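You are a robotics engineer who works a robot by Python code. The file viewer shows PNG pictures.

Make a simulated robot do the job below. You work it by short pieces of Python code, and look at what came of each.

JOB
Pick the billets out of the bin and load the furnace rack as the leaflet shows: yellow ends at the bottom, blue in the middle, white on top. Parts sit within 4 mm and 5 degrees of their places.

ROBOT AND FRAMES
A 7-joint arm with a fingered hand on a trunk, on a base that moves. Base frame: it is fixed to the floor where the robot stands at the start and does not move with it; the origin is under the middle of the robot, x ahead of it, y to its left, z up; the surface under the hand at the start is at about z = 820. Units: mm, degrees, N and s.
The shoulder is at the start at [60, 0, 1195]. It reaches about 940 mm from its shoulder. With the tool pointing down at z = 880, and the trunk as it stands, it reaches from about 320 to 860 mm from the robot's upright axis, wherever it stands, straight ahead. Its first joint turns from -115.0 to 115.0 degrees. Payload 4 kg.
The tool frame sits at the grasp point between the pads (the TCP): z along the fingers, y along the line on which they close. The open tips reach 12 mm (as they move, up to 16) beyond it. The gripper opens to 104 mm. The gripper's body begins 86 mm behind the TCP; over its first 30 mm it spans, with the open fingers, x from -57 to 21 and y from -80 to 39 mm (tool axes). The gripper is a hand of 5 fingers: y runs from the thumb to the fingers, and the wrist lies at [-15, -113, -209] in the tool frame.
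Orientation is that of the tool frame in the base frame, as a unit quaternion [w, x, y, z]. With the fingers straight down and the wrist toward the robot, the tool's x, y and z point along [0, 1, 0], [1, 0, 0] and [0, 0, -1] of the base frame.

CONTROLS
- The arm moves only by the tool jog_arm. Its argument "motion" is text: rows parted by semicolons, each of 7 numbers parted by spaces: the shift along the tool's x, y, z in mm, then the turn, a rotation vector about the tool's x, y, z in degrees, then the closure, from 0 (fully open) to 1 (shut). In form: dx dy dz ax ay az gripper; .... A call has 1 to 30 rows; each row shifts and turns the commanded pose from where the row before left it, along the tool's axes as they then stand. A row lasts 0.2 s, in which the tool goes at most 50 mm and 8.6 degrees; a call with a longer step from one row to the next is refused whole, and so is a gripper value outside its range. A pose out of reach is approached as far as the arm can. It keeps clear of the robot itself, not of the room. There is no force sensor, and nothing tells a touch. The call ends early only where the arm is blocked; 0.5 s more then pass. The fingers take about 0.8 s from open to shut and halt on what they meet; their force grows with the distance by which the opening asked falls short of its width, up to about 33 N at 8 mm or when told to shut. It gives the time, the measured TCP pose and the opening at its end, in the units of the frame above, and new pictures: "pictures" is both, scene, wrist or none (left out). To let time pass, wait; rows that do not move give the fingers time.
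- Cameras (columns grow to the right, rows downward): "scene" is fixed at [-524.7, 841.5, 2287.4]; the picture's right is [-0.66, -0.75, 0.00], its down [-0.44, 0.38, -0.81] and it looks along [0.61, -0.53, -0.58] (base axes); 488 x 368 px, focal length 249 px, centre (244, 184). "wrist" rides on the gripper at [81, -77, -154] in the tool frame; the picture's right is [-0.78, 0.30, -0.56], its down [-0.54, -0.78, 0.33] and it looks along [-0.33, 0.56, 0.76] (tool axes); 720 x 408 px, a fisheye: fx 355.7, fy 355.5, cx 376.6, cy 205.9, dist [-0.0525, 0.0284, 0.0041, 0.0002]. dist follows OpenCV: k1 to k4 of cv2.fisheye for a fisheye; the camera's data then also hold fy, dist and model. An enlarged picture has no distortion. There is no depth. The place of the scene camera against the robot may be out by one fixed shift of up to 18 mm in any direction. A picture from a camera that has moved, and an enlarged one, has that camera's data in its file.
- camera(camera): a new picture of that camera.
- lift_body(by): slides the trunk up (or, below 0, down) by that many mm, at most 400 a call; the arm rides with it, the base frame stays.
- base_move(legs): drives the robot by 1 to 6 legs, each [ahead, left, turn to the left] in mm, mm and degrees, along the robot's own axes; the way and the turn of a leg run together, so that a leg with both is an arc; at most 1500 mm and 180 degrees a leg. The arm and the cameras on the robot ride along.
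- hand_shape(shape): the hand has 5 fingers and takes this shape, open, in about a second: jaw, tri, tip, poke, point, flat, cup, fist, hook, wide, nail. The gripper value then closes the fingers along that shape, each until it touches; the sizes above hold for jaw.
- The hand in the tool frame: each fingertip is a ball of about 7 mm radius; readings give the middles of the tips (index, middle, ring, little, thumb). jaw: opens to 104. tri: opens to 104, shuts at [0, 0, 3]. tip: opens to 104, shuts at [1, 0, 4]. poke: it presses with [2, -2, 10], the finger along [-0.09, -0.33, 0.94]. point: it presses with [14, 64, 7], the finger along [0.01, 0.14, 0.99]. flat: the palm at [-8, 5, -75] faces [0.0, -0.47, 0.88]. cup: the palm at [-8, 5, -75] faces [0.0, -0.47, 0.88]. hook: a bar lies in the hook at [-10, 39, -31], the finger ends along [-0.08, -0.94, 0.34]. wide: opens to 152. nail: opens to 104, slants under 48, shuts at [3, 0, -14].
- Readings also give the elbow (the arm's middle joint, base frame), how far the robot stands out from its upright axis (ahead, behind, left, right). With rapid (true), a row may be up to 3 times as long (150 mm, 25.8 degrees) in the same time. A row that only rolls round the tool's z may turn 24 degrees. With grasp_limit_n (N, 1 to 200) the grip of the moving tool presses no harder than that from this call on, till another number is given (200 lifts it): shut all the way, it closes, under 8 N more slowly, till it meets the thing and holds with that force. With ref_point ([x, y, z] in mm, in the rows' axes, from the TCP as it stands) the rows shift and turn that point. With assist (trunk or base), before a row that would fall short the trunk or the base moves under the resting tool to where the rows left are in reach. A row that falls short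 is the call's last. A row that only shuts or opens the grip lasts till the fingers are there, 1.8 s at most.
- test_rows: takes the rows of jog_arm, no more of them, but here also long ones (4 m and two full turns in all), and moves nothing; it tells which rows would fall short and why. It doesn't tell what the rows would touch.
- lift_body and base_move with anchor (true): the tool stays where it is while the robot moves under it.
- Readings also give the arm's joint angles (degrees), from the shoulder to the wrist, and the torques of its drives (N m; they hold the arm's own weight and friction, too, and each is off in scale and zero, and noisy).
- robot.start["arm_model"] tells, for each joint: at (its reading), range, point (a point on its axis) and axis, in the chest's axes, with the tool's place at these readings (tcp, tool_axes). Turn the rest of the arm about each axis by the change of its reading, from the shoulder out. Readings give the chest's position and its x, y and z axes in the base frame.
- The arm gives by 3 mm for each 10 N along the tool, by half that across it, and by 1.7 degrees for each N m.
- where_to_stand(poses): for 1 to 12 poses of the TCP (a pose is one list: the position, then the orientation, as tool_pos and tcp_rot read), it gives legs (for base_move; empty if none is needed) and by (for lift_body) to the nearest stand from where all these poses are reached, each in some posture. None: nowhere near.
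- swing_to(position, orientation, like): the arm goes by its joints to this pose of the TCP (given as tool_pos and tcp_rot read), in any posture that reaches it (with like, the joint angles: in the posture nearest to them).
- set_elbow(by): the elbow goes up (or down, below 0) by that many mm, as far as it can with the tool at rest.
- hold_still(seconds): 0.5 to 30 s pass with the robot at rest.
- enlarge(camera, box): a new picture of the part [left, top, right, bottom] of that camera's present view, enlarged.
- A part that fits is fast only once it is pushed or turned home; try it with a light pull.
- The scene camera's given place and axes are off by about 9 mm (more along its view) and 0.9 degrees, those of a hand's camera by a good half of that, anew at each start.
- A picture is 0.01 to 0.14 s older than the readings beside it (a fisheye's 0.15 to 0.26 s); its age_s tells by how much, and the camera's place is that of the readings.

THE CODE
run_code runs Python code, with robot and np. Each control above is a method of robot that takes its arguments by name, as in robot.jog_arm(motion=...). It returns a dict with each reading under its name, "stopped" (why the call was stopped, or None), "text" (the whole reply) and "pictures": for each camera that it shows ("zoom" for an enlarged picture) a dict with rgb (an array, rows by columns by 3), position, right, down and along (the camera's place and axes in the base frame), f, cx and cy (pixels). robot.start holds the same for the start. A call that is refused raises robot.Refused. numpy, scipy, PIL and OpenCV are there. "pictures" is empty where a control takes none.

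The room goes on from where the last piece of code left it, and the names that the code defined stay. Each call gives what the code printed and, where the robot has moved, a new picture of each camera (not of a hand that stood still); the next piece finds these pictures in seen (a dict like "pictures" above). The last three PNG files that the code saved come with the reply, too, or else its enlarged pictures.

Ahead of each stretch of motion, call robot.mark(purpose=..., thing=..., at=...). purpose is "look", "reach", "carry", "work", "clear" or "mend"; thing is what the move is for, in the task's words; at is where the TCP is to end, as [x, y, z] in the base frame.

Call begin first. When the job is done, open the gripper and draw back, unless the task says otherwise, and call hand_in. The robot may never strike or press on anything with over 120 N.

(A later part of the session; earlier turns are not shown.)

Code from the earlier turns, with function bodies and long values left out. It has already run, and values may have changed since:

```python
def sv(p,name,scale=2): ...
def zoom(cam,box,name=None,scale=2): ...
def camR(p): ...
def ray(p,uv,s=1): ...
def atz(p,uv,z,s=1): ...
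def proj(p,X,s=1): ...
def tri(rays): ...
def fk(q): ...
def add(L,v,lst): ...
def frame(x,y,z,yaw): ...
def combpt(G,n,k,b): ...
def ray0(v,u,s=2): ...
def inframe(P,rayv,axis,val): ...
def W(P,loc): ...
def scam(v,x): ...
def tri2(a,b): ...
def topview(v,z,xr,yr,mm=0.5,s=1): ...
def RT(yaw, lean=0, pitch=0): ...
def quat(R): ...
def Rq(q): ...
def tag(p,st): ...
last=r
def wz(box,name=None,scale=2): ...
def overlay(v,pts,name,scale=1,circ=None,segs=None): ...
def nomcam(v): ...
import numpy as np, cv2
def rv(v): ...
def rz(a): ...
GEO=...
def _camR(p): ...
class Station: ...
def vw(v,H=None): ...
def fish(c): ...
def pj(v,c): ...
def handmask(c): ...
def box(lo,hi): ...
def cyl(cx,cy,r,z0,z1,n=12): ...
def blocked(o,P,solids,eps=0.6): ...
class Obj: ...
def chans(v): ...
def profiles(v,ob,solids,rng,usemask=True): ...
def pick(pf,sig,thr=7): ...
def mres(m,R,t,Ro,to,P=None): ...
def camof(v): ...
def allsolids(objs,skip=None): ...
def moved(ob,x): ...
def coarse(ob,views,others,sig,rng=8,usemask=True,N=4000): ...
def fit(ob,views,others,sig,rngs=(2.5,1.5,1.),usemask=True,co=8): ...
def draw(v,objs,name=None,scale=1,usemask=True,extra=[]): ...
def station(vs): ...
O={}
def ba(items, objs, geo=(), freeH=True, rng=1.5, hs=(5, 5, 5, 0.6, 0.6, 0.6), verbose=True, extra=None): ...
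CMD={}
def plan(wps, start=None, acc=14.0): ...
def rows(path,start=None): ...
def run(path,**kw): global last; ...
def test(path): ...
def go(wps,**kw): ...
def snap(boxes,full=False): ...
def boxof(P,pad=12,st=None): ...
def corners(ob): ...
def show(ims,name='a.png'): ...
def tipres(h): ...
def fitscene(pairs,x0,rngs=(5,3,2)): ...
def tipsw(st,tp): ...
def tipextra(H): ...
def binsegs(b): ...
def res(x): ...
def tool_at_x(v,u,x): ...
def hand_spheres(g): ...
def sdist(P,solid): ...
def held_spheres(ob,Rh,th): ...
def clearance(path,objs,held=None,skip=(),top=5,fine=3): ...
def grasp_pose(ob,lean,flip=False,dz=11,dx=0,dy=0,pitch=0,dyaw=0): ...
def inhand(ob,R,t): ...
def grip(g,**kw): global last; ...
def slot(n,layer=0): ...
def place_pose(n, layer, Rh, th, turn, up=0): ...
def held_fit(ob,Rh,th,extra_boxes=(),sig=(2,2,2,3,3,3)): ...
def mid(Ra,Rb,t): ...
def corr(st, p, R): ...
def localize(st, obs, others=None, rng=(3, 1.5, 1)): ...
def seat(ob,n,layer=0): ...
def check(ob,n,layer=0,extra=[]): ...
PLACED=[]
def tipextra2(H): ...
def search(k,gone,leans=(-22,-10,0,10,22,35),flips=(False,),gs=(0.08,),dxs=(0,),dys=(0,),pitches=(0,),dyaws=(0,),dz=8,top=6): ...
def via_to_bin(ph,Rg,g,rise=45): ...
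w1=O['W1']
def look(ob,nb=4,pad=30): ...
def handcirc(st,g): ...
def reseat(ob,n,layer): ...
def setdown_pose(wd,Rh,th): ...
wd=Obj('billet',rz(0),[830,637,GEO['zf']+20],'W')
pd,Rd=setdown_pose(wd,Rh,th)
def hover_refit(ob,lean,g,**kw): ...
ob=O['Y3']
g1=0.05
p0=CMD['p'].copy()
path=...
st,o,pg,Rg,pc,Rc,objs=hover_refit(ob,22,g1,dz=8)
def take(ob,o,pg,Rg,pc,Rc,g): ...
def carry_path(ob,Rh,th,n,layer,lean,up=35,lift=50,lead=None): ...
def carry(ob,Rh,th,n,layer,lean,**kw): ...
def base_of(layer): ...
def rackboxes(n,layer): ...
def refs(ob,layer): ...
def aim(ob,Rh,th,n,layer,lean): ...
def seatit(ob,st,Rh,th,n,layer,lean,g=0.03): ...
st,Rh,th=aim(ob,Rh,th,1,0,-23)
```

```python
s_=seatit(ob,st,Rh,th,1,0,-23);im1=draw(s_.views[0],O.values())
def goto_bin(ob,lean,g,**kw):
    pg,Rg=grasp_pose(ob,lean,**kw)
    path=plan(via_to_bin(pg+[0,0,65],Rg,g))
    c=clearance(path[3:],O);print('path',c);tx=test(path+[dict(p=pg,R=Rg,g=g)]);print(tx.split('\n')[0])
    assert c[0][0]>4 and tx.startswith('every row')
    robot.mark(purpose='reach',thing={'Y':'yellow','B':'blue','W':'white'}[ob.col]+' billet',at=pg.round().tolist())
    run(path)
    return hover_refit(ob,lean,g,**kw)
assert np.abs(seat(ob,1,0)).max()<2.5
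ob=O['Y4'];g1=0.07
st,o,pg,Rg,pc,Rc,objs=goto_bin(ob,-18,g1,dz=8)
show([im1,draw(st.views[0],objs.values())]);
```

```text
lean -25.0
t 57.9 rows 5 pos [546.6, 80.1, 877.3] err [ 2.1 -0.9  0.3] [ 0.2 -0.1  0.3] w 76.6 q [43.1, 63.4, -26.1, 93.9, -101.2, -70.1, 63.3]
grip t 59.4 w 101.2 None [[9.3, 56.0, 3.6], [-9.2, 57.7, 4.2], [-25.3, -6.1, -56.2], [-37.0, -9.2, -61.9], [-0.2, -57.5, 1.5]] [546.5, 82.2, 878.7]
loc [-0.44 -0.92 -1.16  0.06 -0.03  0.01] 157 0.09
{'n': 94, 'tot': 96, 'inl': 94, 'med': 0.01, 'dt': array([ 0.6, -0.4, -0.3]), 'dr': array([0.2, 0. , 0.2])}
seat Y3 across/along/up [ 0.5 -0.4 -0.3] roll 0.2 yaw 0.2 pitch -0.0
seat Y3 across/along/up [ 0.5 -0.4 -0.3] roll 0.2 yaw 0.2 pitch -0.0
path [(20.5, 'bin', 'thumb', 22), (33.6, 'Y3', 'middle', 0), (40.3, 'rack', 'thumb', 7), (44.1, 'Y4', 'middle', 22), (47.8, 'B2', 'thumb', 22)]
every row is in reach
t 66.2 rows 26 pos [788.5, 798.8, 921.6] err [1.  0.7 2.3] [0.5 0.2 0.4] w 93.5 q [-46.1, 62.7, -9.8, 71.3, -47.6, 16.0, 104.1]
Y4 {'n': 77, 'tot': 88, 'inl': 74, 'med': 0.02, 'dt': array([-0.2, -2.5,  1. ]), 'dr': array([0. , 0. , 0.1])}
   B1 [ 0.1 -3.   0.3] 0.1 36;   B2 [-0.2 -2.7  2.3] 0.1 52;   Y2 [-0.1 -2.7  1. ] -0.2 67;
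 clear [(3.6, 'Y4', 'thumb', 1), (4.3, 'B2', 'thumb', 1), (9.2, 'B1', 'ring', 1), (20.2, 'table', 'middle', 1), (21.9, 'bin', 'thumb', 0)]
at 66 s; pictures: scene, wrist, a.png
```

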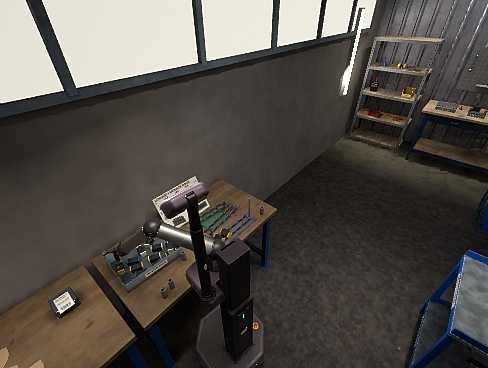

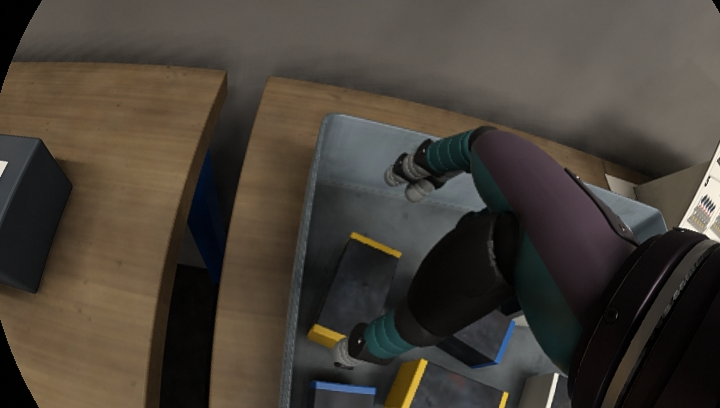

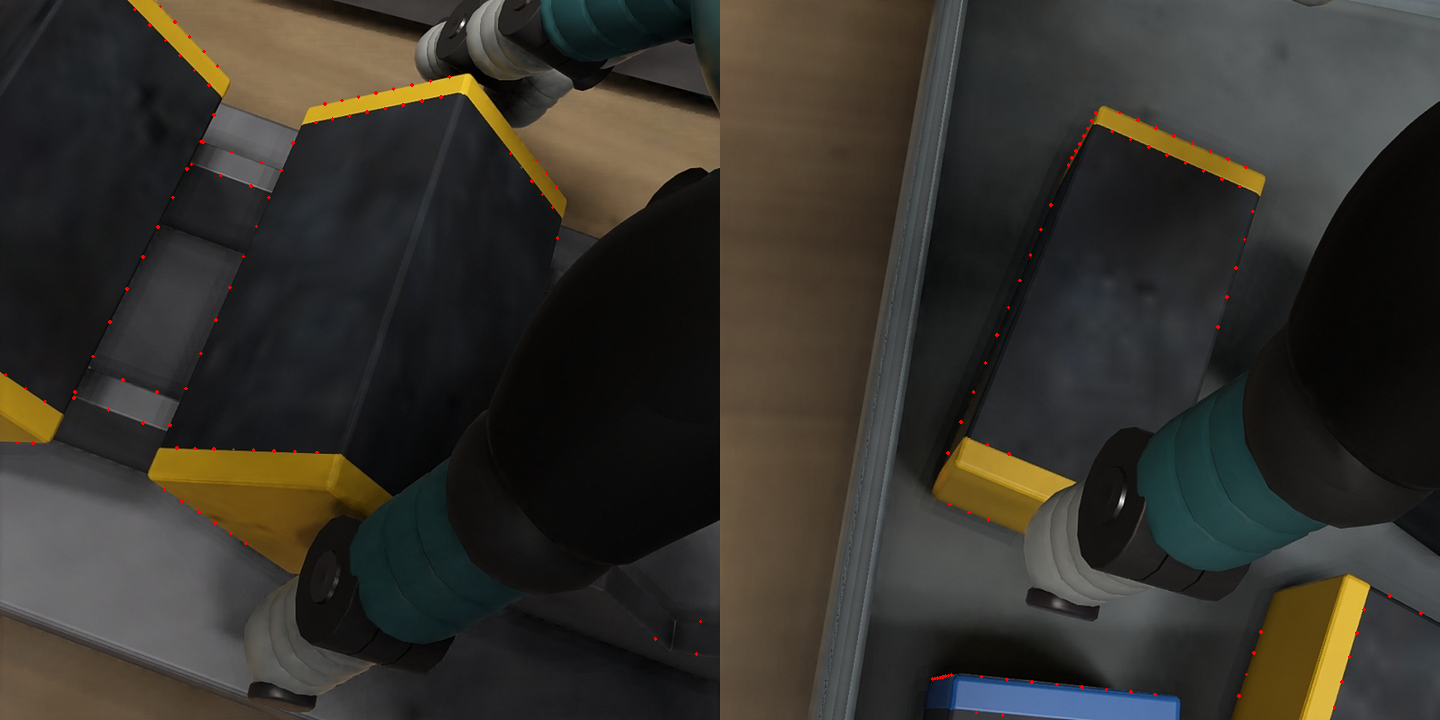

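```python
st,Rh,th=take(ob,o,pg,Rg,pc,Rc,g1)
carry(ob,Rh,th,2,0,27)
st,Rh,th=aim(ob,Rh,th,2,0,27)
show([draw(v,O.values()) for v in st.views[:2]]);
```

```text
t 68.0 rows 7 pos [786.1, 794.8, 855.6] err [-0.2 -0.8  2.4] [0.4 0.3 0.1] w 93.5 q [-50.3, 71.6, -17.0, 68.5, -46.6, 10.8, 110.8]
grip t 69.5 w 76.5 None [[9.7, 44.0, 3.9], [-8.6, 43.6, 3.8], [-24.9, -7.6, -58.8], [-36.2, -7.6, -65.3], [-0.3, -45.4, 3.3]] [786.1, 794.6, 854.8]
held {'n': 31, 'tot': 35, 'inl': 29, 'med': 0.1, 'dt': array([ 2. ,  0.1, -0.5]), 'dr': array([ 0.2, -0.2,  2.4])}
 in hand [-2.18  1.98 11.2 ] turn [ 0.62  0.24 -2.28]
path [(24.7, 'rack', 'held', 22), (33.3, 'rack', 'thumb', 14), (35.5, 'Y3', 'held', 22), (42.0, 'Y3', 'index', 22), (54.1, 'table', 'held', 22)]
seat [(7.5, 'rack', 'index', 1), (21.3, 'Y3', 'index', 1), (42.5, 'table', 'index', 1), (44.2, 'T1', 'middle', 2), (76.8, 'Y1', 'cam', 1)]
every row is in reach
t 76.4 rows 28 pos [556.9, 21.2, 908.9] err [ 4.3  1.4 -2.6] [0.3 0.1 0.2] w 72.8 q [12.3, 63.8, -50.0, 118.7, -44.6, -61.9, 12.8]
held {'n': 32, 'tot': 39, 'inl': 31, 'med': 0.04, 'dt': array([-0.2,  1.5, -2.5]), 'dr': array([ 1.8, -1.4, -1.7])}
 in hand [ 0.31  1.93 12.69] turn [-0.59  1.55  2.3 ]
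loc [-1.07 -2.69  0.37 -0.01 -0.    0.  ] 210 0.09
seat Y4 across/along/up [ 2.7 -0.8 29.6] roll 1.9 yaw -1.5 pitch 1.5
at 76 s; pictures: scene, wrist, a.png
```

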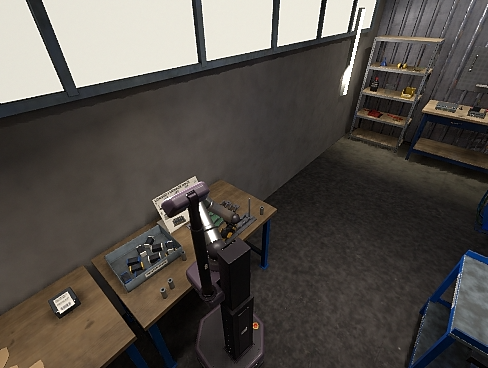

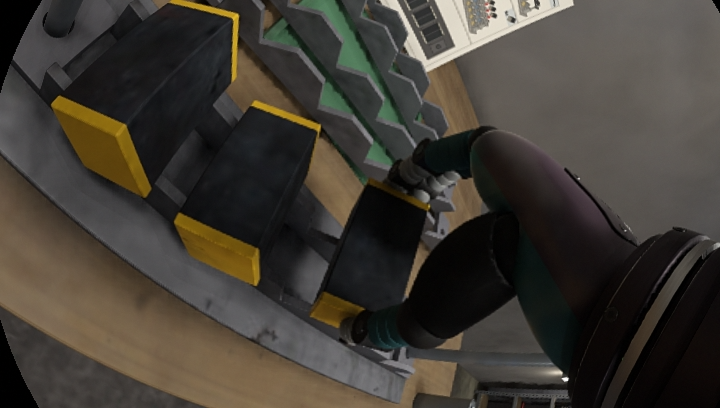

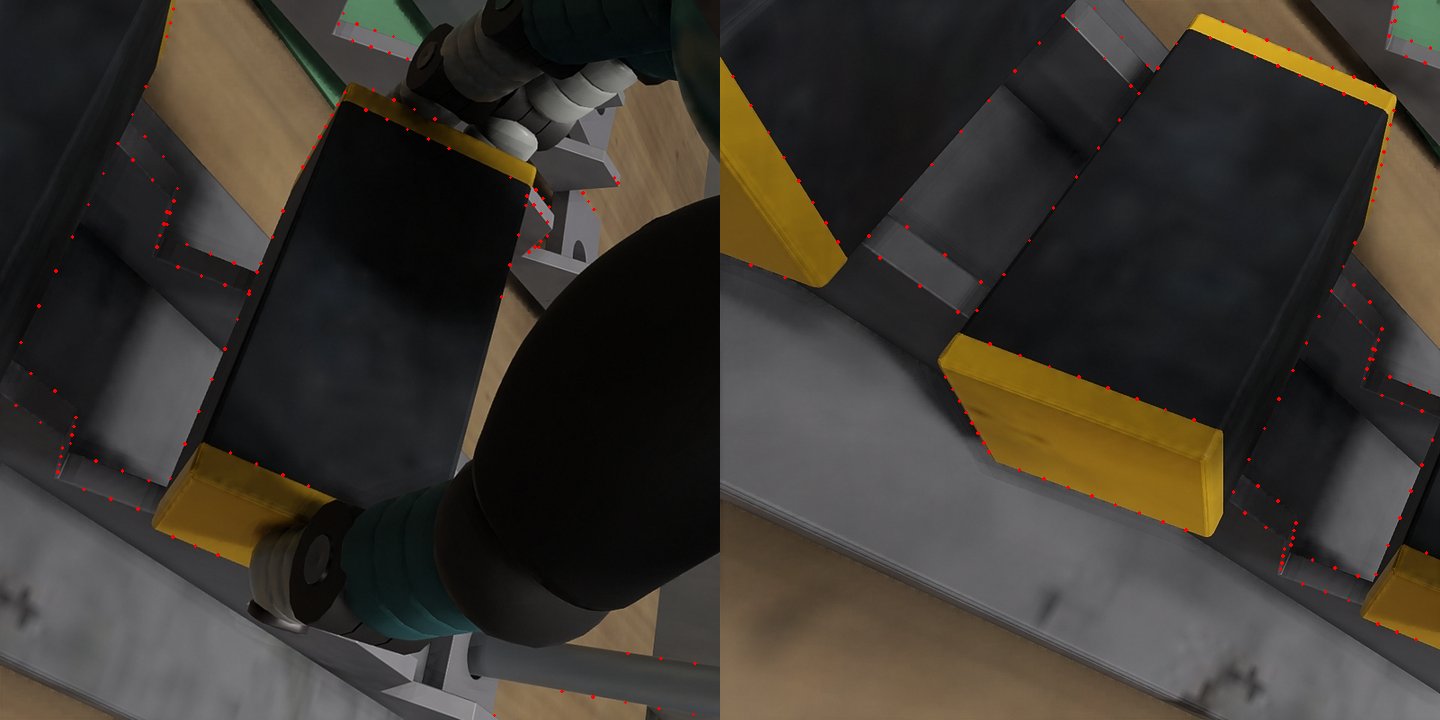

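```python
s_=seatit(ob,st,Rh,th,2,0,27);im1=draw(s_.views[0],O.values())
assert np.abs(seat(ob,2,0)).max()<2.5
search('Y2',[],leans=(-22,-12),gs=(0.09,0.12),dxs=(0,-3),dys=(0,-2),top=16)
show([im1])
```

```text
lean 28.8
t 77.7 rows 5 pos [551.7, 21.5, 881.3] err [ 1.7  0.9 -0.4] [0.4 0.3 0.1] w 72.8 q [12.8, 68.5, -48.0, 117.7, -39.9, -62.9, 8.2]
grip t 79.4 w 96.5 None [[8.9, 57.7, 4.4], [-9.1, 57.8, 4.6], [-24.8, -6.5, -56.2], [-36.6, -7.7, -62.0], [-0.2, -57.8, 2.2]] [551.6, 20.9, 879.8]
loc [ 0.96 -0.88 -0.8  -0.09 -0.04  0.02] 205 0.1
{'n': 48, 'tot': 75, 'inl': 48, 'med': 0.06, 'dt': array([ 0. , -0.6, -0.7]), 'dr': array([-0.3, -0.3, -0.1])}
seat Y4 across/along/up [-0.1 -0.6 -0.7] roll -0.3 yaw -0.1 pitch 0.3
seat Y4 across/along/up [-0.1 -0.6 -0.7] roll -0.3 yaw -0.1 pitch 0.3
Y2
   (4.9, ('B2', 'index'), 0.2, 'index', {'ln': -12, 'fl': False, 'g': 0.12, 'dx': -3, 'dy': -2, 'pi': 0, 'dw': 0})
   (4.1, ('B1', 'ring'), 0.4, 'index', {'ln': -22, 'fl': False, 'g': 0.12, 'dx': -3, 'dy': -2, 'pi': 0, 'dw': 0})
   (3.9, ('B2', 'index'), 1.6, 'index', {'ln': -22, 'fl': False, 'g': 0.09, 'dx': -3, 'dy': -2, 'pi': 0, 'dw': 0})
   (3.9, ('B2', 'index'), 0.4, 'index', {'ln': -22, 'fl': False, 'g': 0.12, 'dx': 0, 'dy': -2, 'pi': 0, 'dw': 0})
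   (3.7, ('B2', 'index'), 0.2, 'index', {'ln': -12, 'fl': False, 'g': 0.12, 'dx': 0, 'dy': -2, 'pi': 0, 'dw': 0})
   (3.6, ('B2', 'index'), 1.4, 'index', {'ln': -12, 'fl': False, 'g': 0.09, 'dx': -3, 'dy': -2, 'pi': 0, 'dw': 0})
   (3.5, ('B2', 'index'), 2.0, 'thumb', {'ln': -22, 'fl': False, 'g': 0.12, 'dx': -3, 'dy': 0, 'pi': 0, 'dw': 0})
   (3.3, ('B2', 'index'), 2.2, 'index', {'ln': -12, 'fl': False, 'g': 0.12, 'dx': -3, 'dy': 0, 'pi': 0, 'dw': 0})
   (2.4, ('B2', 'index'), 1.6, 'index', {'ln': -22, 'fl': False, 'g': 0.09, 'dx': 0, 'dy': -2, 'pi': 0, 'dw': 0})
   (2.3, ('B2', 'index'), 2.9, 'thumb', {'ln': -22, 'fl': False, 'g': 0.09, 'dx': -3, 'dy': 0, 'pi': 0, 'dw': 0})
   (2.3, ('B2', 'index'), 1.4, 'index', {'ln': -12, 'fl': False, 'g': 0.09, 'dx': 0, 'dy': -2, 'pi': 0, 'dw': 0})
   (2.0, ('B2', 'index'), 2.0, 'thumb', {'ln': -22, 'fl': False, 'g': 0.12, 'dx': 0, 'dy': 0, 'pi': 0, 'dw': 0})
   (2.0, ('B2', 'index'), 3.2, 'thumb', {'ln': -12, 'fl': False, 'g': 0.09, 'dx': -3, 'dy': 0, 'pi': 0, 'dw': 0})
   (1.8, ('B2', 'index'), 2.2, 'index', {'ln': -12, 'fl': False, 'g': 0.12, 'dx': 0, 'dy': 0, 'pi': 0, 'dw': 0})
   (0.6, ('B2', 'index'), 2.9, 'thumb', {'ln': -22, 'fl': False, 'g': 0.09, 'dx': 0, 'dy': 0, 'pi': 0, 'dw': 0})
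   (0.4, ('B2', 'index'), 3.2, 'thumb', {'ln': -12, 'fl': False, 'g': 0.09, 'dx': 0, 'dy': 0, 'pi': 0, 'dw': 0})
at 79 s; pictures: scene, wrist, a.png
```

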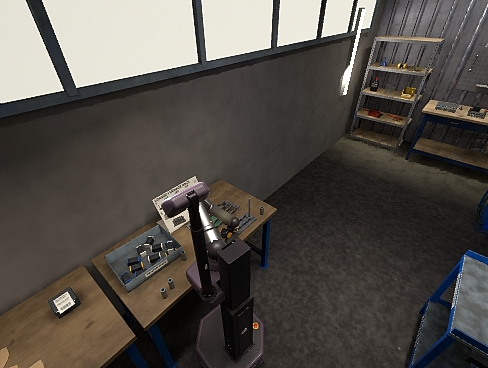

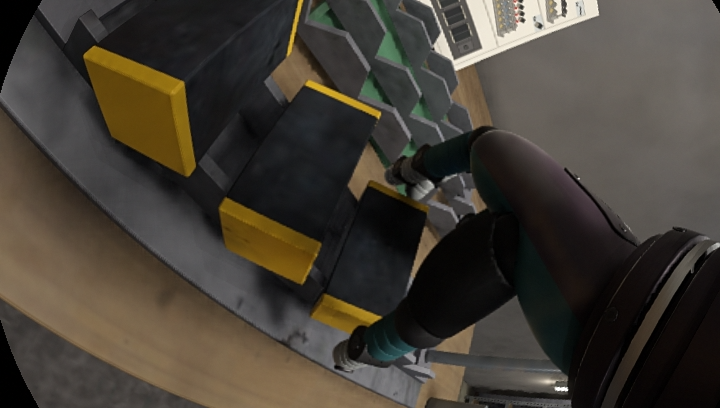

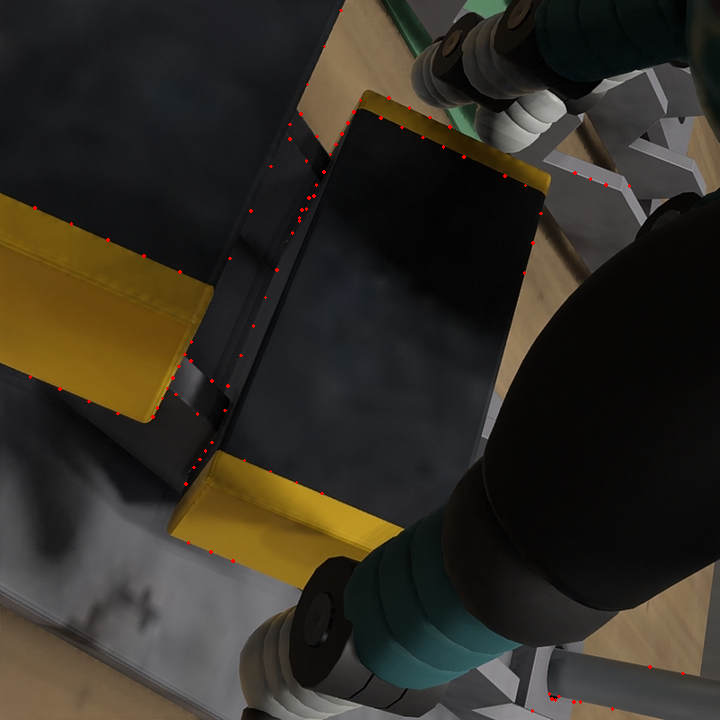

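```python
ob=O['Y2'];g1=0.10
st,o,pg,Rg,pc,Rc,objs=goto_bin(ob,-18,g1,dz=9,dx=-3,dy=-0.5)
print(last['fingertips'])
show([draw(v,objs.values()) for v in st.views]);
```

```text
path [(39.0, 'Y4', 'index', 0), (44.5, 'Y2', 'middle', 21), (45.3, 'rack', 'thumb', 9), (48.6, 'B2', 'middle', 21), (54.3, 'W5', 'thumb', 21)]
every row is in reach
t 85.5 rows 25 pos [719.0, 717.5, 922.3] err [0.2 2.8 1.9] [0.2 0.2 0.2] w 93.5 q [-40.3, 68.2, -33.9, 69.7, -94.9, -66.9, 89.0]
Y2 {'n': 90, 'tot': 96, 'inl': 83, 'med': 0.1, 'dt': array([ 0.2,  0.5, -0.9]), 'dr': array([-0.,  0.,  0.])}
   B3 [ 0.5  0.5 -0.5] 0.4 95;   B2 [ 0.4  0.5 -1.1] 0.1 126;   W5 [ 0.2  0.8 -0.3] 0.0 29;
 clear [(2.8, 'Y2', 'index', 1), (2.9, 'B2', 'index', 1), (7.0, 'B1', 'ring', 1), (19.4, 'table', 'middle', 1), (20.0, 'W5', 'thumb', 1)]
[[8.2, 54.5, 3.7], [-8.8, 53.5, 4.4], [-25.0, -7.3, -54.8], [-36.6, -7.7, -62.0], [-0.4, -55.1, 3.5]]
at 86 s; pictures: scene, wrist, a.png
```

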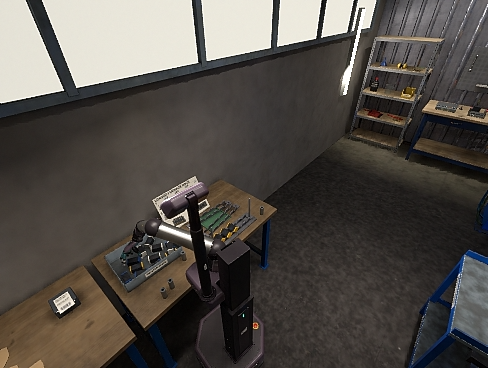

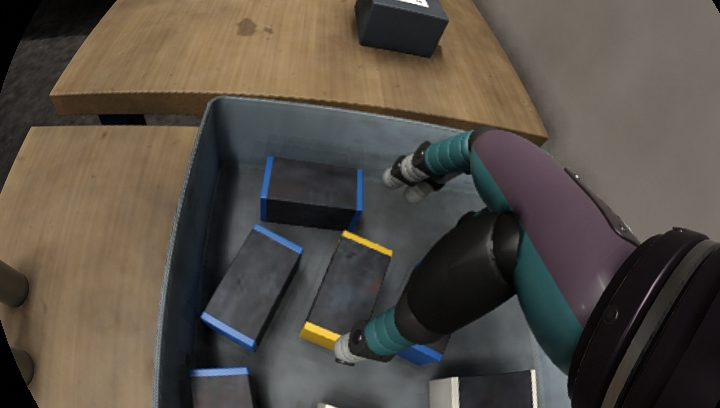

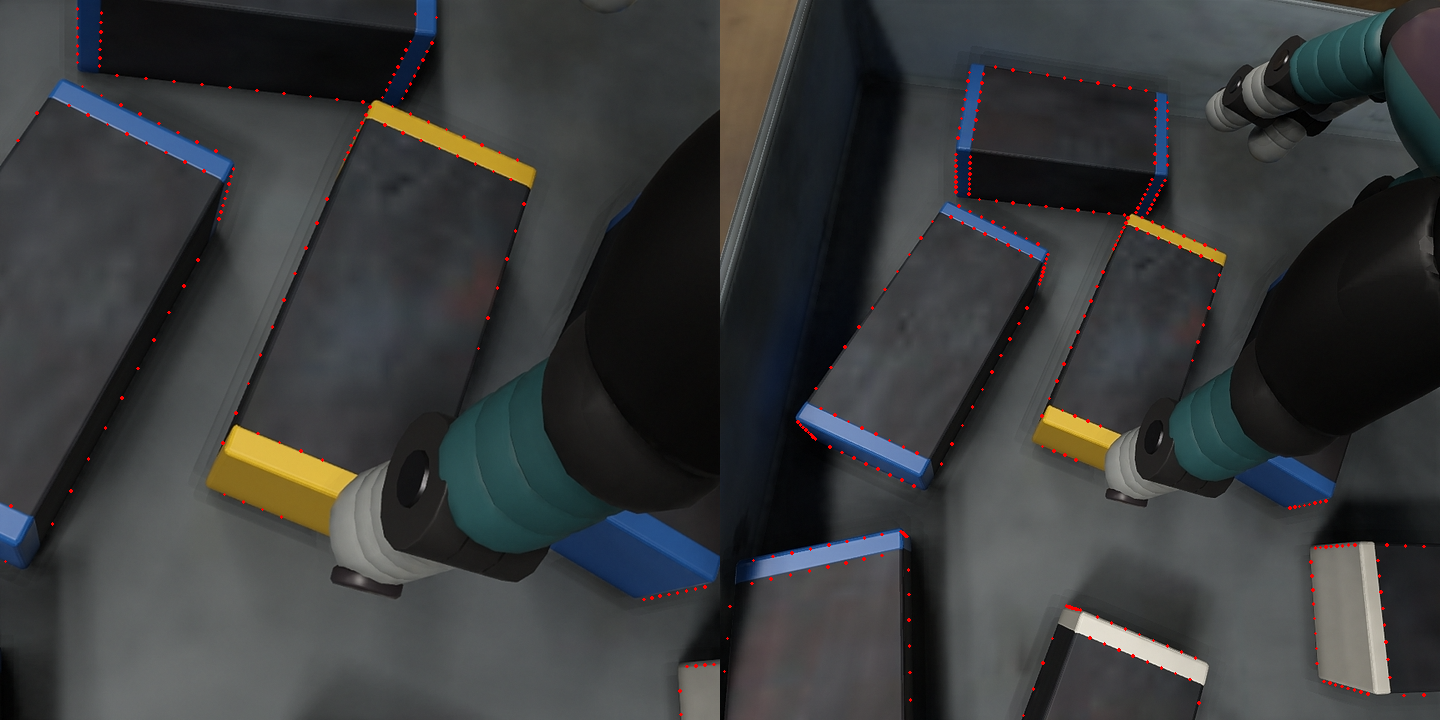

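```python
st,Rh,th=take(ob,o,pg,Rg,pc,Rc,g1);im1=draw(st.views[0],O.values())
carry(ob,Rh,th,3,0,27)
st,Rh,th=aim(ob,Rh,th,3,0,27)
show([im1,draw(st.views[0],O.values())]);
```

```text
t 87.4 rows 7 pos [717.8, 714.3, 855.5] err [-0.6  1.   1.7] [0.1 0.4 0.5] w 93.5 q [-38.6, 75.6, -31.3, 66.6, -91.8, -63.5, 84.8]
grip t 89.3 w 71.5 None [[9.1, 46.1, 4.4], [-8.7, 44.9, 3.9], [-24.8, -7.2, -62.7], [-35.9, -7.8, -69.4], [-0.1, -43.7, 2.8]] [719.1, 711.8, 853.9]
held {'n': 39, 'tot': 39, 'inl': 39, 'med': 0.09, 'dt': array([0.2, 2.7, 0.7]), 'dr': array([ 0.4,  0.1, -0.1])}
 in hand [ 0.85  3.14 12.  ] turn [-0.39  0.24 -0.06]
path [(24.7, 'rack', 'held', 21), (35.5, 'Y4', 'held', 21), (39.8, 'rack', 'index', 21), (42.9, 'Y4', 'index', 21), (54.1, 'table', 'held', 21)]
seat [(7.4, 'rack', 'index', 1), (22.2, 'Y4', 'index', 1), (43.1, 'table', 'index', 2), (53.6, 'T1', 'middle', 2), (81.9, 'Y3', 'cam', 2)]
every row is in reach
t 95.9 rows 27 pos [565.3, -53.4, 913.0] err [ 3.8  0.6 -0.7] [0.2 0.3 0.2] w 64.9 q [20.8, 65.6, -50.9, 105.3, -55.3, -59.3, 19.4]
held {'n': 32, 'tot': 41, 'inl': 32, 'med': 0.01, 'dt': array([ 0.3, -0. , -1.8]), 'dr': array([ 1.3, -0.1, -0.3])}
 in hand [ 1.58  3.46 13.62] turn [-0.14  1.27  0.38]
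loc [ 0.04 -3.31 -0.8   0.01 -0.12  0.04] 235 0.1
seat Y2 across/along/up [ 3.7 -3.4 31. ] roll 1.6 yaw 0.1 pitch 0.1
at 96 s; pictures: scene, wrist, a.png
```

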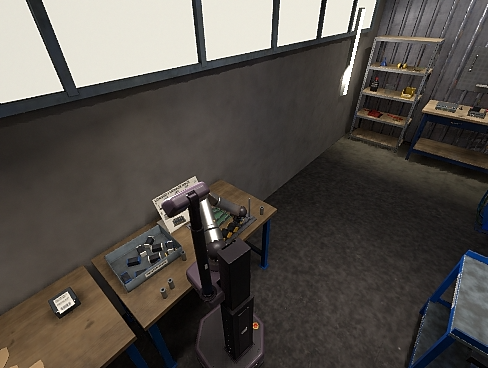

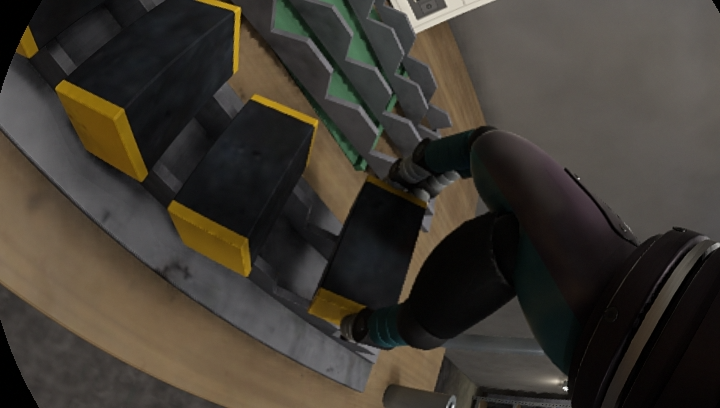

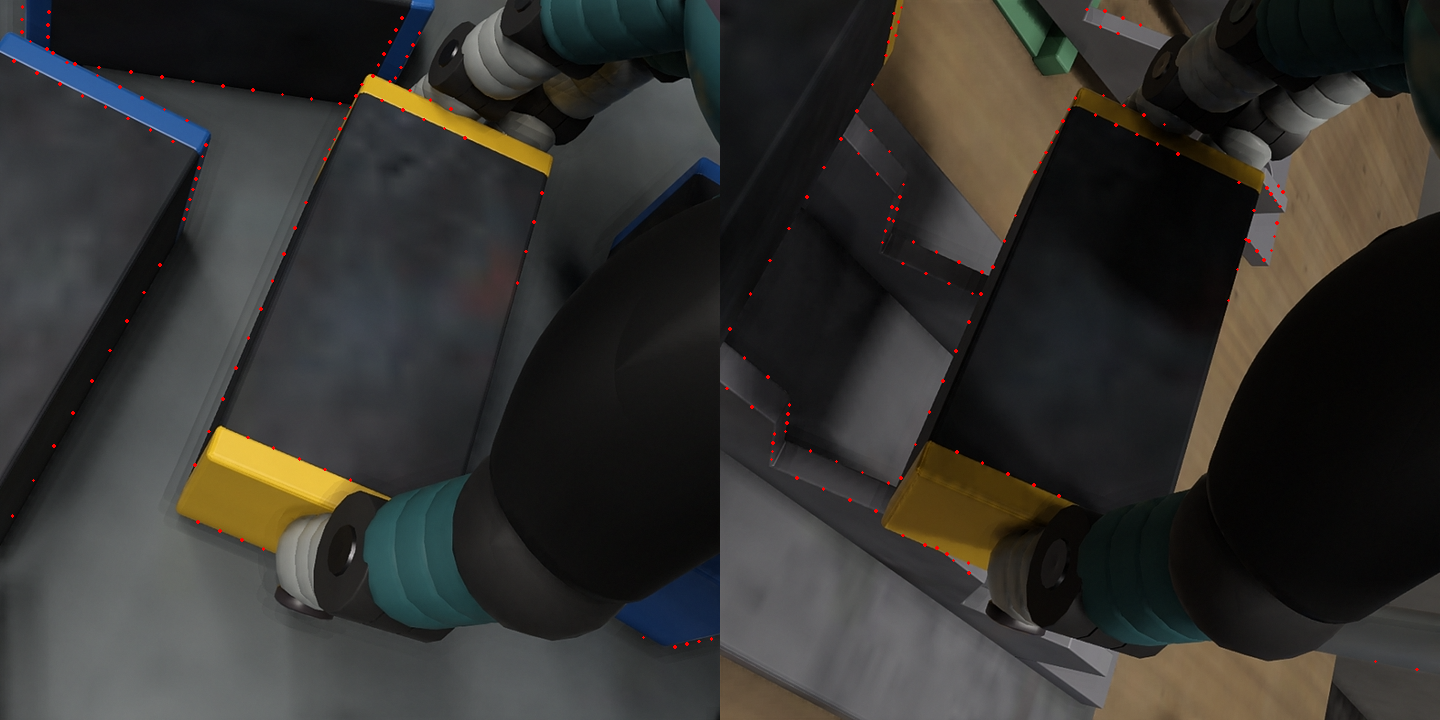

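```python
s_=seatit(ob,st,Rh,th,3,0,27,g=0.0);im1=draw(s_.views[0],O.values())
assert np.abs(seat(ob,3,0)).max()<2.5
ob=O['W4'];g1=0.04
st,o,pg,Rg,pc,Rc,objs=goto_bin(ob,20,g1,dz=7)
show([im1,draw(st.views[0],objs.values())]);
wd=Obj('billet',rz(3),[848,474,GEO['zf']+20],'W');pd,Rd=grasp_pose(wd,20,dz=7)
print(clearance([dict(p=pd+[0,0,40],R=Rd,g=.04),dict(p=pd,R=Rd,g=.04)],O,held=(ob,*inhand(wd,Rd,pd),.04),top=7))
```

```text
lean 28.5
t 97.5 rows 5 pos [560.4, -52.5, 881.1] err [ 3.1 -1.7 -1.4] [0.3 0.1 0.3] w 64.9 q [22.0, 69.9, -48.3, 105.2, -48.6, -60.2, 13.8]
grip t 99.1 w 99.8 None [[8.7, 59.1, 3.3], [-8.7, 59.1, 4.0], [-25.0, -7.6, -55.7], [-36.6, -7.4, -62.2], [0.0, -59.7, 1.1]] [561.1, -50.8, 881.7]
loc [ 0.29 -1.51 -2.89  1.05  0.01  0.48] 164 0.11
{'n': 52, 'tot': 76, 'inl': 52, 'med': 0.02, 'dt': array([ 0.5, -0.6, -2.5]), 'dr': array([1.2, 0. , 0.5])}
seat Y2 across/along/up [ 0.5 -0.7 -2.5] roll 1.2 yaw 0.5 pitch 0.2
seat Y2 across/along/up [ 0.5 -0.7 -2.5] roll 1.2 yaw 0.5 pitch 0.2
path [(37.1, 'rack', 'thumb', 9), (40.2, 'Y2', 'index', 0), (42.4, 'bin', 'thumb', 17), (44.3, 'W4', 'index', 17), (56.0, 'Sa', 'thumb', 17)]
every row is in reach
t 104.8 rows 21 pos [690.1, 474.1, 958.8] err [0.6 1.7 0.4] [0.  0.3 0.3] w 96.3 q [-48.1, 45.0, -26.1, 105.6, -46.4, 30.9, 86.3]
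W4 {'n': 116, 'tot': 148, 'inl': 116, 'med': 0.09, 'dt': array([ 0. , -1.8,  0.2]), 'dr': array([ 0. , -0. , -0.1])}
   Y5 [-0.1 -1.4  0.9] -0.3 67;   B5 [-0.1 -1.7  0.3] -0.1 80;   W3 [-0.  -1.9  0.2] -0.0 100;   W5 [ 0.1 -1.9  0.5] 0.0 88;
 clear [(2.6, 'W4', 'index', 1), (8.9, 'bin', 'middle', 1), (16.4, 'B5', 'index', 1), (20.4, 'Y5', 'thumb', 1), (47.4, 'W3', 'index', 1)]
[(2.5, 'table', 'held', 1), (2.9, 'bin', 'middle', 1), (8.4, 'W3', 'thumb', 1), (9.0, 'B5', 'thumb', 1), (15.1, 'W2', 'index', 1), (17.8, 'W2', 'held', 1), (18.9, 'table', 'index', 1)]
at 105 s; pictures: scene, wrist, a.png
```

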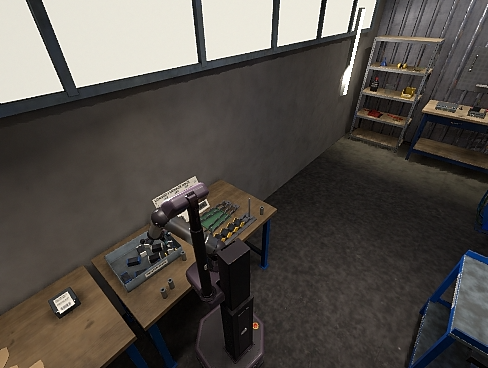

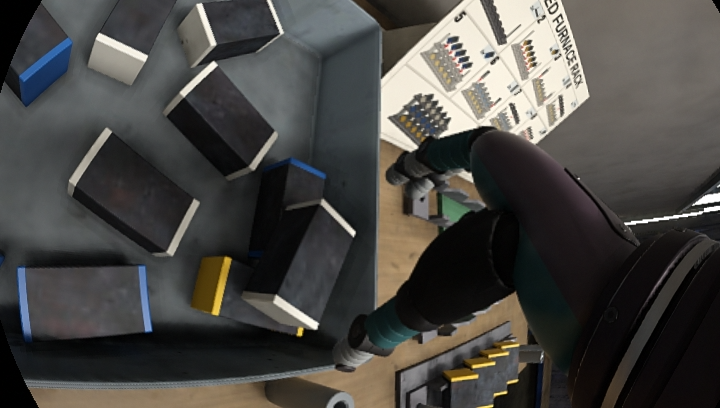

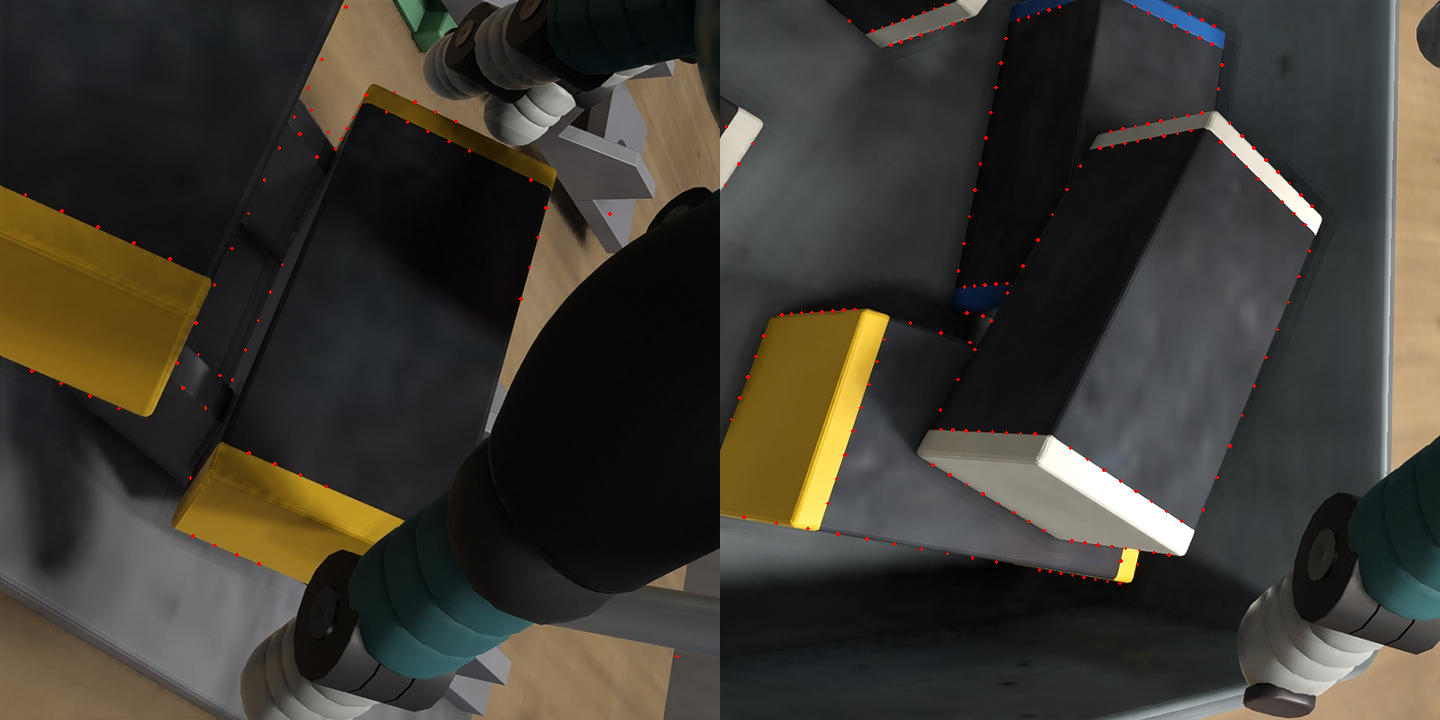

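```python
def snapto(ob,n,layer):
    c,Rr=slot(n,layer);d=Rr.T@(ob.t-c);ob.t=c+Rr@[d[0],0,0];ob.R=Rr@rv([45,0,0])
for k,n in (('Y1',0),('Y3',1),('Y4',2),('Y2',3)): snapto(O[k],n,0)
st,Rh,th=take(ob,o,pg,Rg,pc,Rc,g1)
wd=Obj('billet',rz(3),[845,472,GEO['zf']+20],'W');pd,Rd=setdown_pose(wd,Rh,th)
robot.mark(purpose='carry',thing='white billet, aside in the bin',at=pd.round().tolist())
p0=CMD['p'].copy()
path=plan([dict(p=p0+[0,0,30],v=18,b=20),dict(p=pd+[-3,0,75],R=Rd,b=30),dict(p=pd+[-1,0,35],v=20)])
c=clearance(path[2:],O,held=(ob,Rh,th,.26));print(c);assert c[0][0]>5;run(path)
st,Rh,th=held_fit(ob,Rh,th,[boxof(np.vstack([corners(O[k]) for k in('W3','W2')]),8)])
localize(st,[O[k] for k in('W3','W2','B5','W5')],rng=(4,2,1))
pd,Rd=setdown_pose(wd,Rh,th);pc,Rc=corr(st,pd,Rd)
go([dict(p=pc+[0,0,15],R=Rc,v=15,b=6),dict(p=pc+[0,0,-.3],v=8)])
robot.mark(purpose='clear',thing='white billet',at=(pd+[0,0,70]).round().tolist())
grip(0.06)
ob.R,ob.t=wd.R.copy(),wd.t.copy()
st,o,near=look(ob);localize(st,[O[k] for k in('W3','W2','B5','W5')],rng=(4,2,1));print(fit(ob,st.views,O.values(),[2,2,0,0,0,1.5],co=4),ob.t)
draw(st.views[0],O.values(),'a.png');
search('Y5',[],leans=(-18,-10,0),gs=(0.07,0.1),dys=(0,))
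```

```text
t 107.0 rows 7 pos [690.5, 468.4, 895.3] err [ 1.6 -1.1  1.3] [0.1 0.  0.3] w 96.3 q [-49.9, 55.6, -28.6, 104.1, -47.8, 24.2, 94.6]
grip t 109.1 w 78.7 None [[8.2, 41.6, 4.5], [-8.5, 41.4, 4.2], [-25.1, -6.8, -62.0], [-36.0, -8.4, -66.9], [1.3, -46.3, 4.4]] [690.0, 468.3, 895.3]
held {'n': 46, 'tot': 55, 'inl': 46, 'med': 0.02, 'dt': array([ 0. ,  2.8, -1.3]), 'dr': array([ 0.2,  0.3, -0.4])}
 in hand [ 5.27 -1.05  9.93] turn [0.43 0.08 0.28]
[(15.5, 'bin', 'middle', 7), (16.5, 'bin', 'held', 0), (17.0, 'W3', 'held', 7), (19.9, 'W2', 'held', 7), (27.5, 'B5', 'thumb', 7)]
t 111.7 rows 10 pos [845.7, 471.7, 890.2] err [0.6 1.2 0.5] [0.3 0.3 0.1] w 78.5 q [-31.3, 62.3, -22.3, 83.0, -56.3, 11.0, 69.2]
held {'n': 52, 'tot': 57, 'inl': 52, 'med': 0.07, 'dt': array([-0.4,  0.2, -0.8]), 'dr': array([-0.7,  1. ,  0.4])}
 in hand [ 5.74 -1.46 10.64] turn [ 0.81 -0.64 -0.76]
loc [-0.3   0.21  1.82  0.   -0.01  0.09] 251 0.1
t 113.2 rows 5 pos [846.1, 470.6, 855.9] err [0.7 1.6 2. ] [0.  0.3 0.4] w 78.3 q [-36.1, 69.2, -29.7, 81.7, -54.9, 5.7, 76.2]
grip t 114.7 w 95.4 None [[8.5, 55.7, 4.4], [-8.2, 56.4, 4.7], [-24.7, -7.0, -57.0], [-36.3, -8.6, -61.7], [-0.9, -56.5, 2.2]] [846.5, 470.7, 854.4]
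W4 {'n': 91, 'tot': 96, 'inl': 89, 'med': 0.07, 'dt': array([ 1.1, -0.2,  0.7]), 'dr': array([0. , 0. , 0.2])}
loc [-0.69  0.3  -0.88  0.03 -0.04  0.02] 245 0.1
{'n': 88, 'tot': 90, 'inl': 88, 'med': 0.01, 'dt': array([0.2, 0.3, 0. ]), 'dr': array([0. , 0. , 0.1])} [845.23 472.26 843.52]
Y5
   (5.3, ('bin', 'thumb'), 2.9, 'index', {'ln': -10, 'fl': False, 'g': 0.1, 'dx': 0, 'dy': 0, 'pi': 0, 'dw': 0})
   (5.3, ('bin', 'thumb'), 2.8, 'index', {'ln': 0, 'fl': False, 'g': 0.1, 'dx': 0, 'dy': 0, 'pi': 0, 'dw': 0})
   (5.1, ('W5', 'middle'), 2.7, 'thumb', {'ln': -18, 'fl': False, 'g': 0.1, 'dx': 0, 'dy': 0, 'pi': 0, 'dw': 0})
   (3.8, ('bin', 'thumb'), 3.7, 'index', {'ln': 0, 'fl': False, 'g': 0.07, 'dx': 0, 'dy': 0, 'pi': 0, 'dw': 0})
   (3.7, ('bin', 'thumb'), 3.6, 'thumb', {'ln': -18, 'fl': False, 'g': 0.07, 'dx': 0, 'dy': 0, 'pi': 0, 'dw': 0})
   (3.7, ('bin', 'thumb'), 3.8, 'thumb', {'ln': -10, 'fl': False, 'g': 0.07, 'dx': 0, 'dy': 0, 'pi': 0, 'dw': 0})
at 115 s; pictures: scene, wrist, a.png
```

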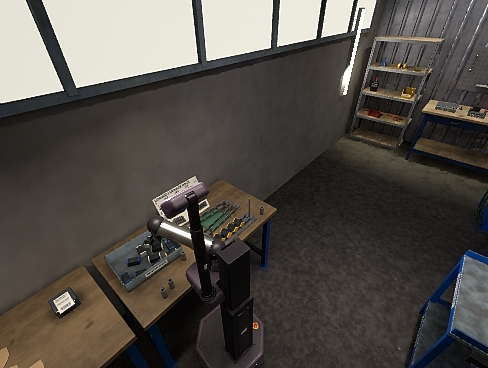

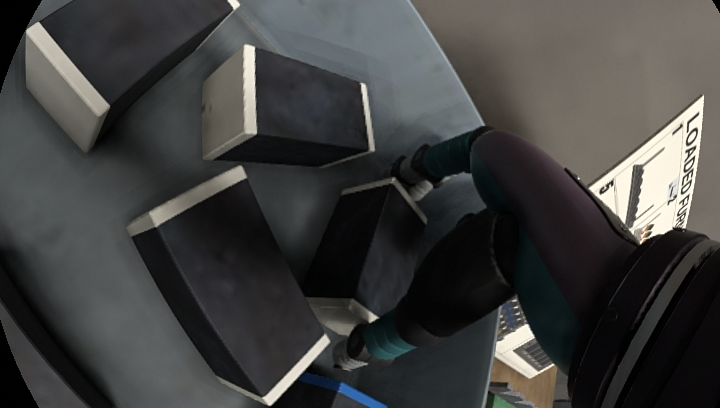

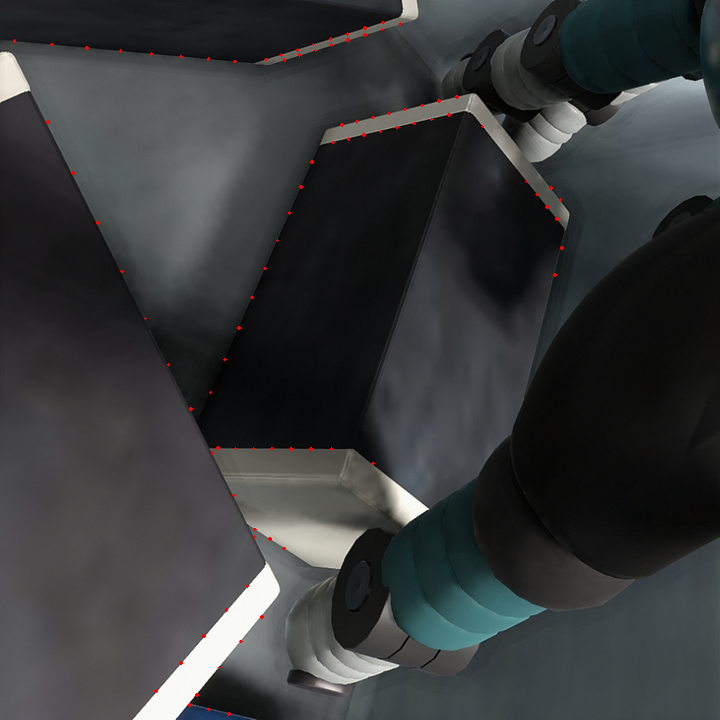

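```python
ob=O['Y5'];g1=0.09;pg,Rg=grasp_pose(ob,-15,dz=8)
p0=CMD['p'].copy()
path=plan([dict(p=p0+[-1,0,60],v=25,b=20),dict(p=(p0+pg)/2+[0,10,115],R=mid(CMD['R'],Rg,.5),b=60),dict(p=pg+[0,0,75],R=Rg,g=g1)])
c=clearance(path,O);print(c);tx=test(path+plan([dict(p=pg)],path[-1]));print(tx);assert tx.startswith('every row') and c[0][0]>1.5
robot.mark(purpose='reach',thing='yellow billet',at=pg.round().tolist())
run(path)
st,o,pg,Rg,pc,Rc,objs=hover_refit(ob,-15,g1,dz=8)
show([draw(st.views[0],objs.values()),overlay(vw(st.views[0]),None,None,1,segs=binsegs(O['bin']))]);
```

```text
[(6.5, 'W4', 'index', 0), (7.4, 'B5', 'thumb', 0), (7.5, 'bin', 'middle', 0), (16.2, 'W3', 'thumb', 0), (25.2, 'W2', 'index', 0)]
every row is in reach
fingertips at the last pose, as now bent (base frame): [[659.0, 541.0, 854.0], [676.0, 539.0, 849.0], [699.0, 472.0, 903.0], [711.0, 469.0, 905.0], [653.0, 428.0, 853.0]]
t 118.8 rows 17 pos [660.4, 483.0, 928.3] err [-0.8 -0.2 -1.1] [0.2 0.3 0.2] w 93.4 q [45.5, 82.8, 72.0, 92.7, -42.8, 54.5, -51.0]
Y5 {'n': 96, 'tot': 98, 'inl': 96, 'med': 0.09, 'dt': array([-1.1,  1.5, -0.5]), 'dr': array([-0. , -0. ,  0.7])}
   W5 [-1.9  1.4 -0.2] 0.4 67;   B4 [-1.8  1.8 -1. ] 0.1 74;
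 clear [(3.1, 'Y5', 'thumb', 1), (4.4, 'W5', 'middle', 1), (6.1, 'bin', 'thumb', 0), (8.2, 'B5', 'ring', 1), (19.2, 'table', 'middle', 1)]
at 119 s; pictures: scene, wrist, a.png
```

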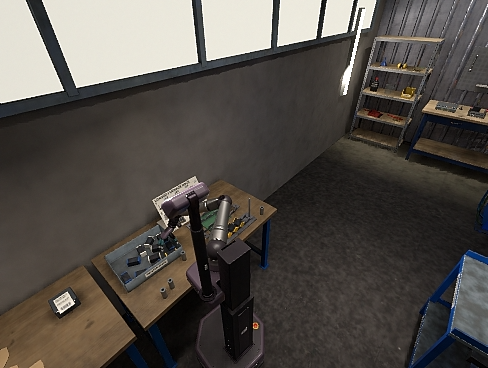

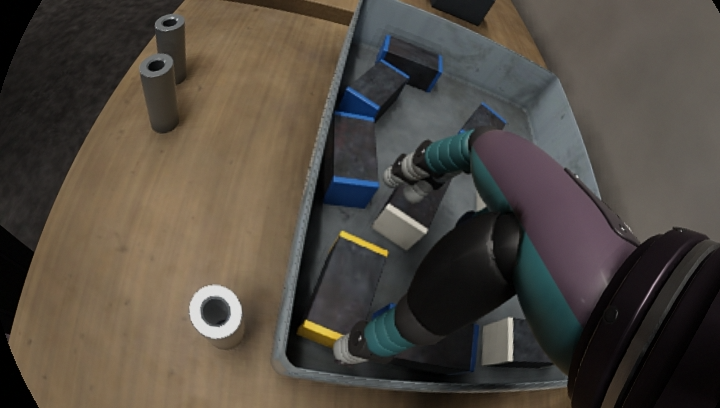

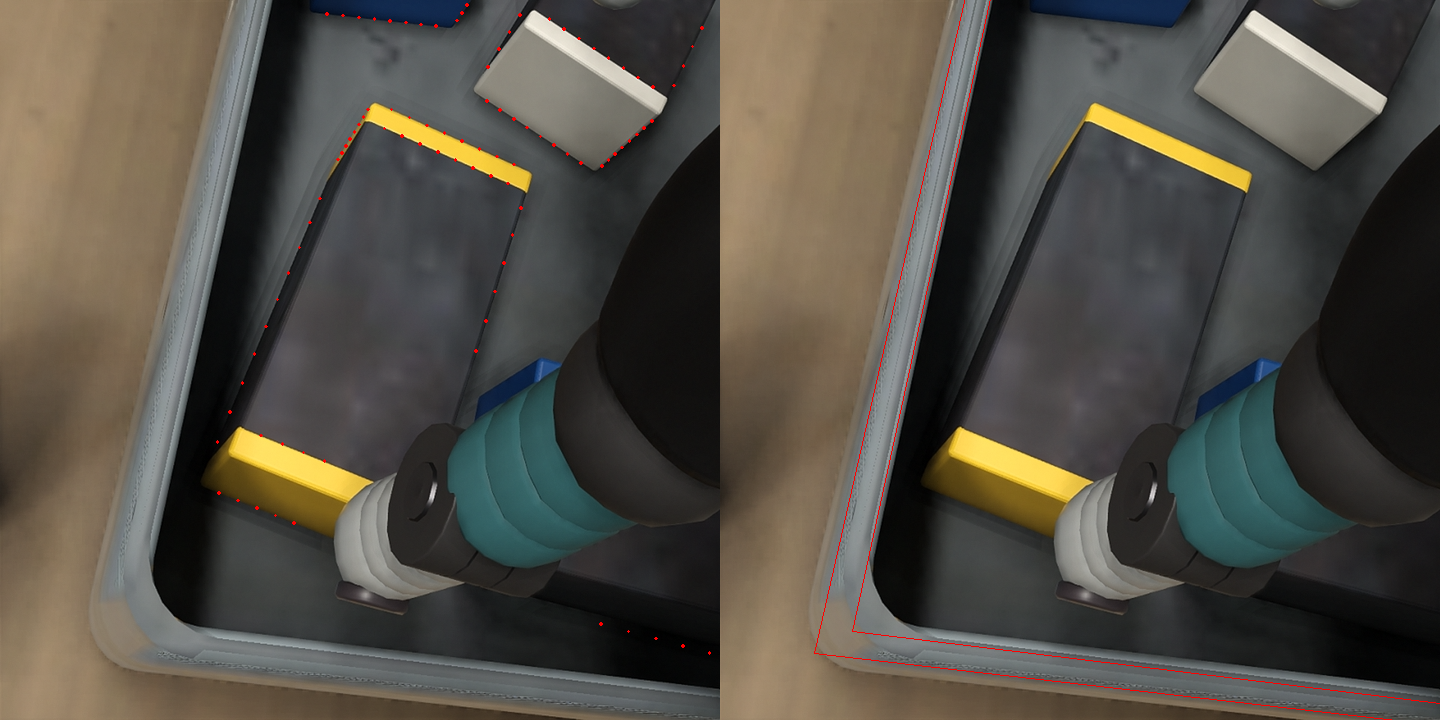

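```python
vsa=wz([180,275,255,360]);vsb=wz([130,15,200,140]);vsa['st']=st;vsb['st']=st;st.views+=[vsa,vsb];stS=st
localize(st,[O[k] for k in('W5','B4','B3','B2','Y5')],rng=(4,2,1))
print(last['elbow'])
st,Rh,th=take(ob,o,pg,Rg,pc,Rc,g1);im1=draw(st.views[0],O.values())
def elbows(path):
    pass
p_,pp,Rp=carry_path(ob,Rh,th,4,0,30,lift=75)
print(clearance(p_,O,held=(ob,Rh,th,.26)));print(test(p_+[dict(p=pp,R=Rp,g=1)]))
show([im1,vsa['rgb'],vsb['rgb']]);
```

```text
loc [ 1.07 -1.36  0.57 -0.05 -0.09 -0.28] 261 0.11
[478.6, 126.6, 1239.1]
t 121.3 rows 7 pos [660.1, 486.3, 853.5] err [-0.6  1.4 -1. ] [0.1 0.3 0.4] w 93.4 q [43.1, 91.2, 66.4, 88.6, -47.9, 50.3, -55.2]
grip t 122.8 w 73.3 None [[7.2, 42.5, 4.6], [-10.0, 42.9, 4.6], [-24.7, -6.8, -58.9], [-35.5, -7.5, -64.7], [-0.3, -45.3, 3.0]] [659.4, 483.6, 854.7]
held {'n': 34, 'tot': 35, 'inl': 34, 'med': 0.03, 'dt': array([0.7, 0.7, 0.3]), 'dr': array([ 0.3,  0.2, -0.5])}
 in hand [-2.57  0.74 10.28] turn [-0.34  0.19  0.39]
[(8.4, 'bin', 'thumb', 0), (10.5, 'bin', 'held', 4), (12.9, 'B5', 'held', 2), (13.2, 'table', 'held', 0), (14.1, 'W5', 'middle', 0)]
every row is in reach
fingertips at the last pose, as now bent (base frame): [[618.0, -111.0, 866.0], [620.0, -126.0, 874.0], [569.0, -115.0, 937.0], [569.0, -122.0, 948.0], [532.0, -130.0, 872.0]]
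at 123 s; pictures: scene, wrist
```

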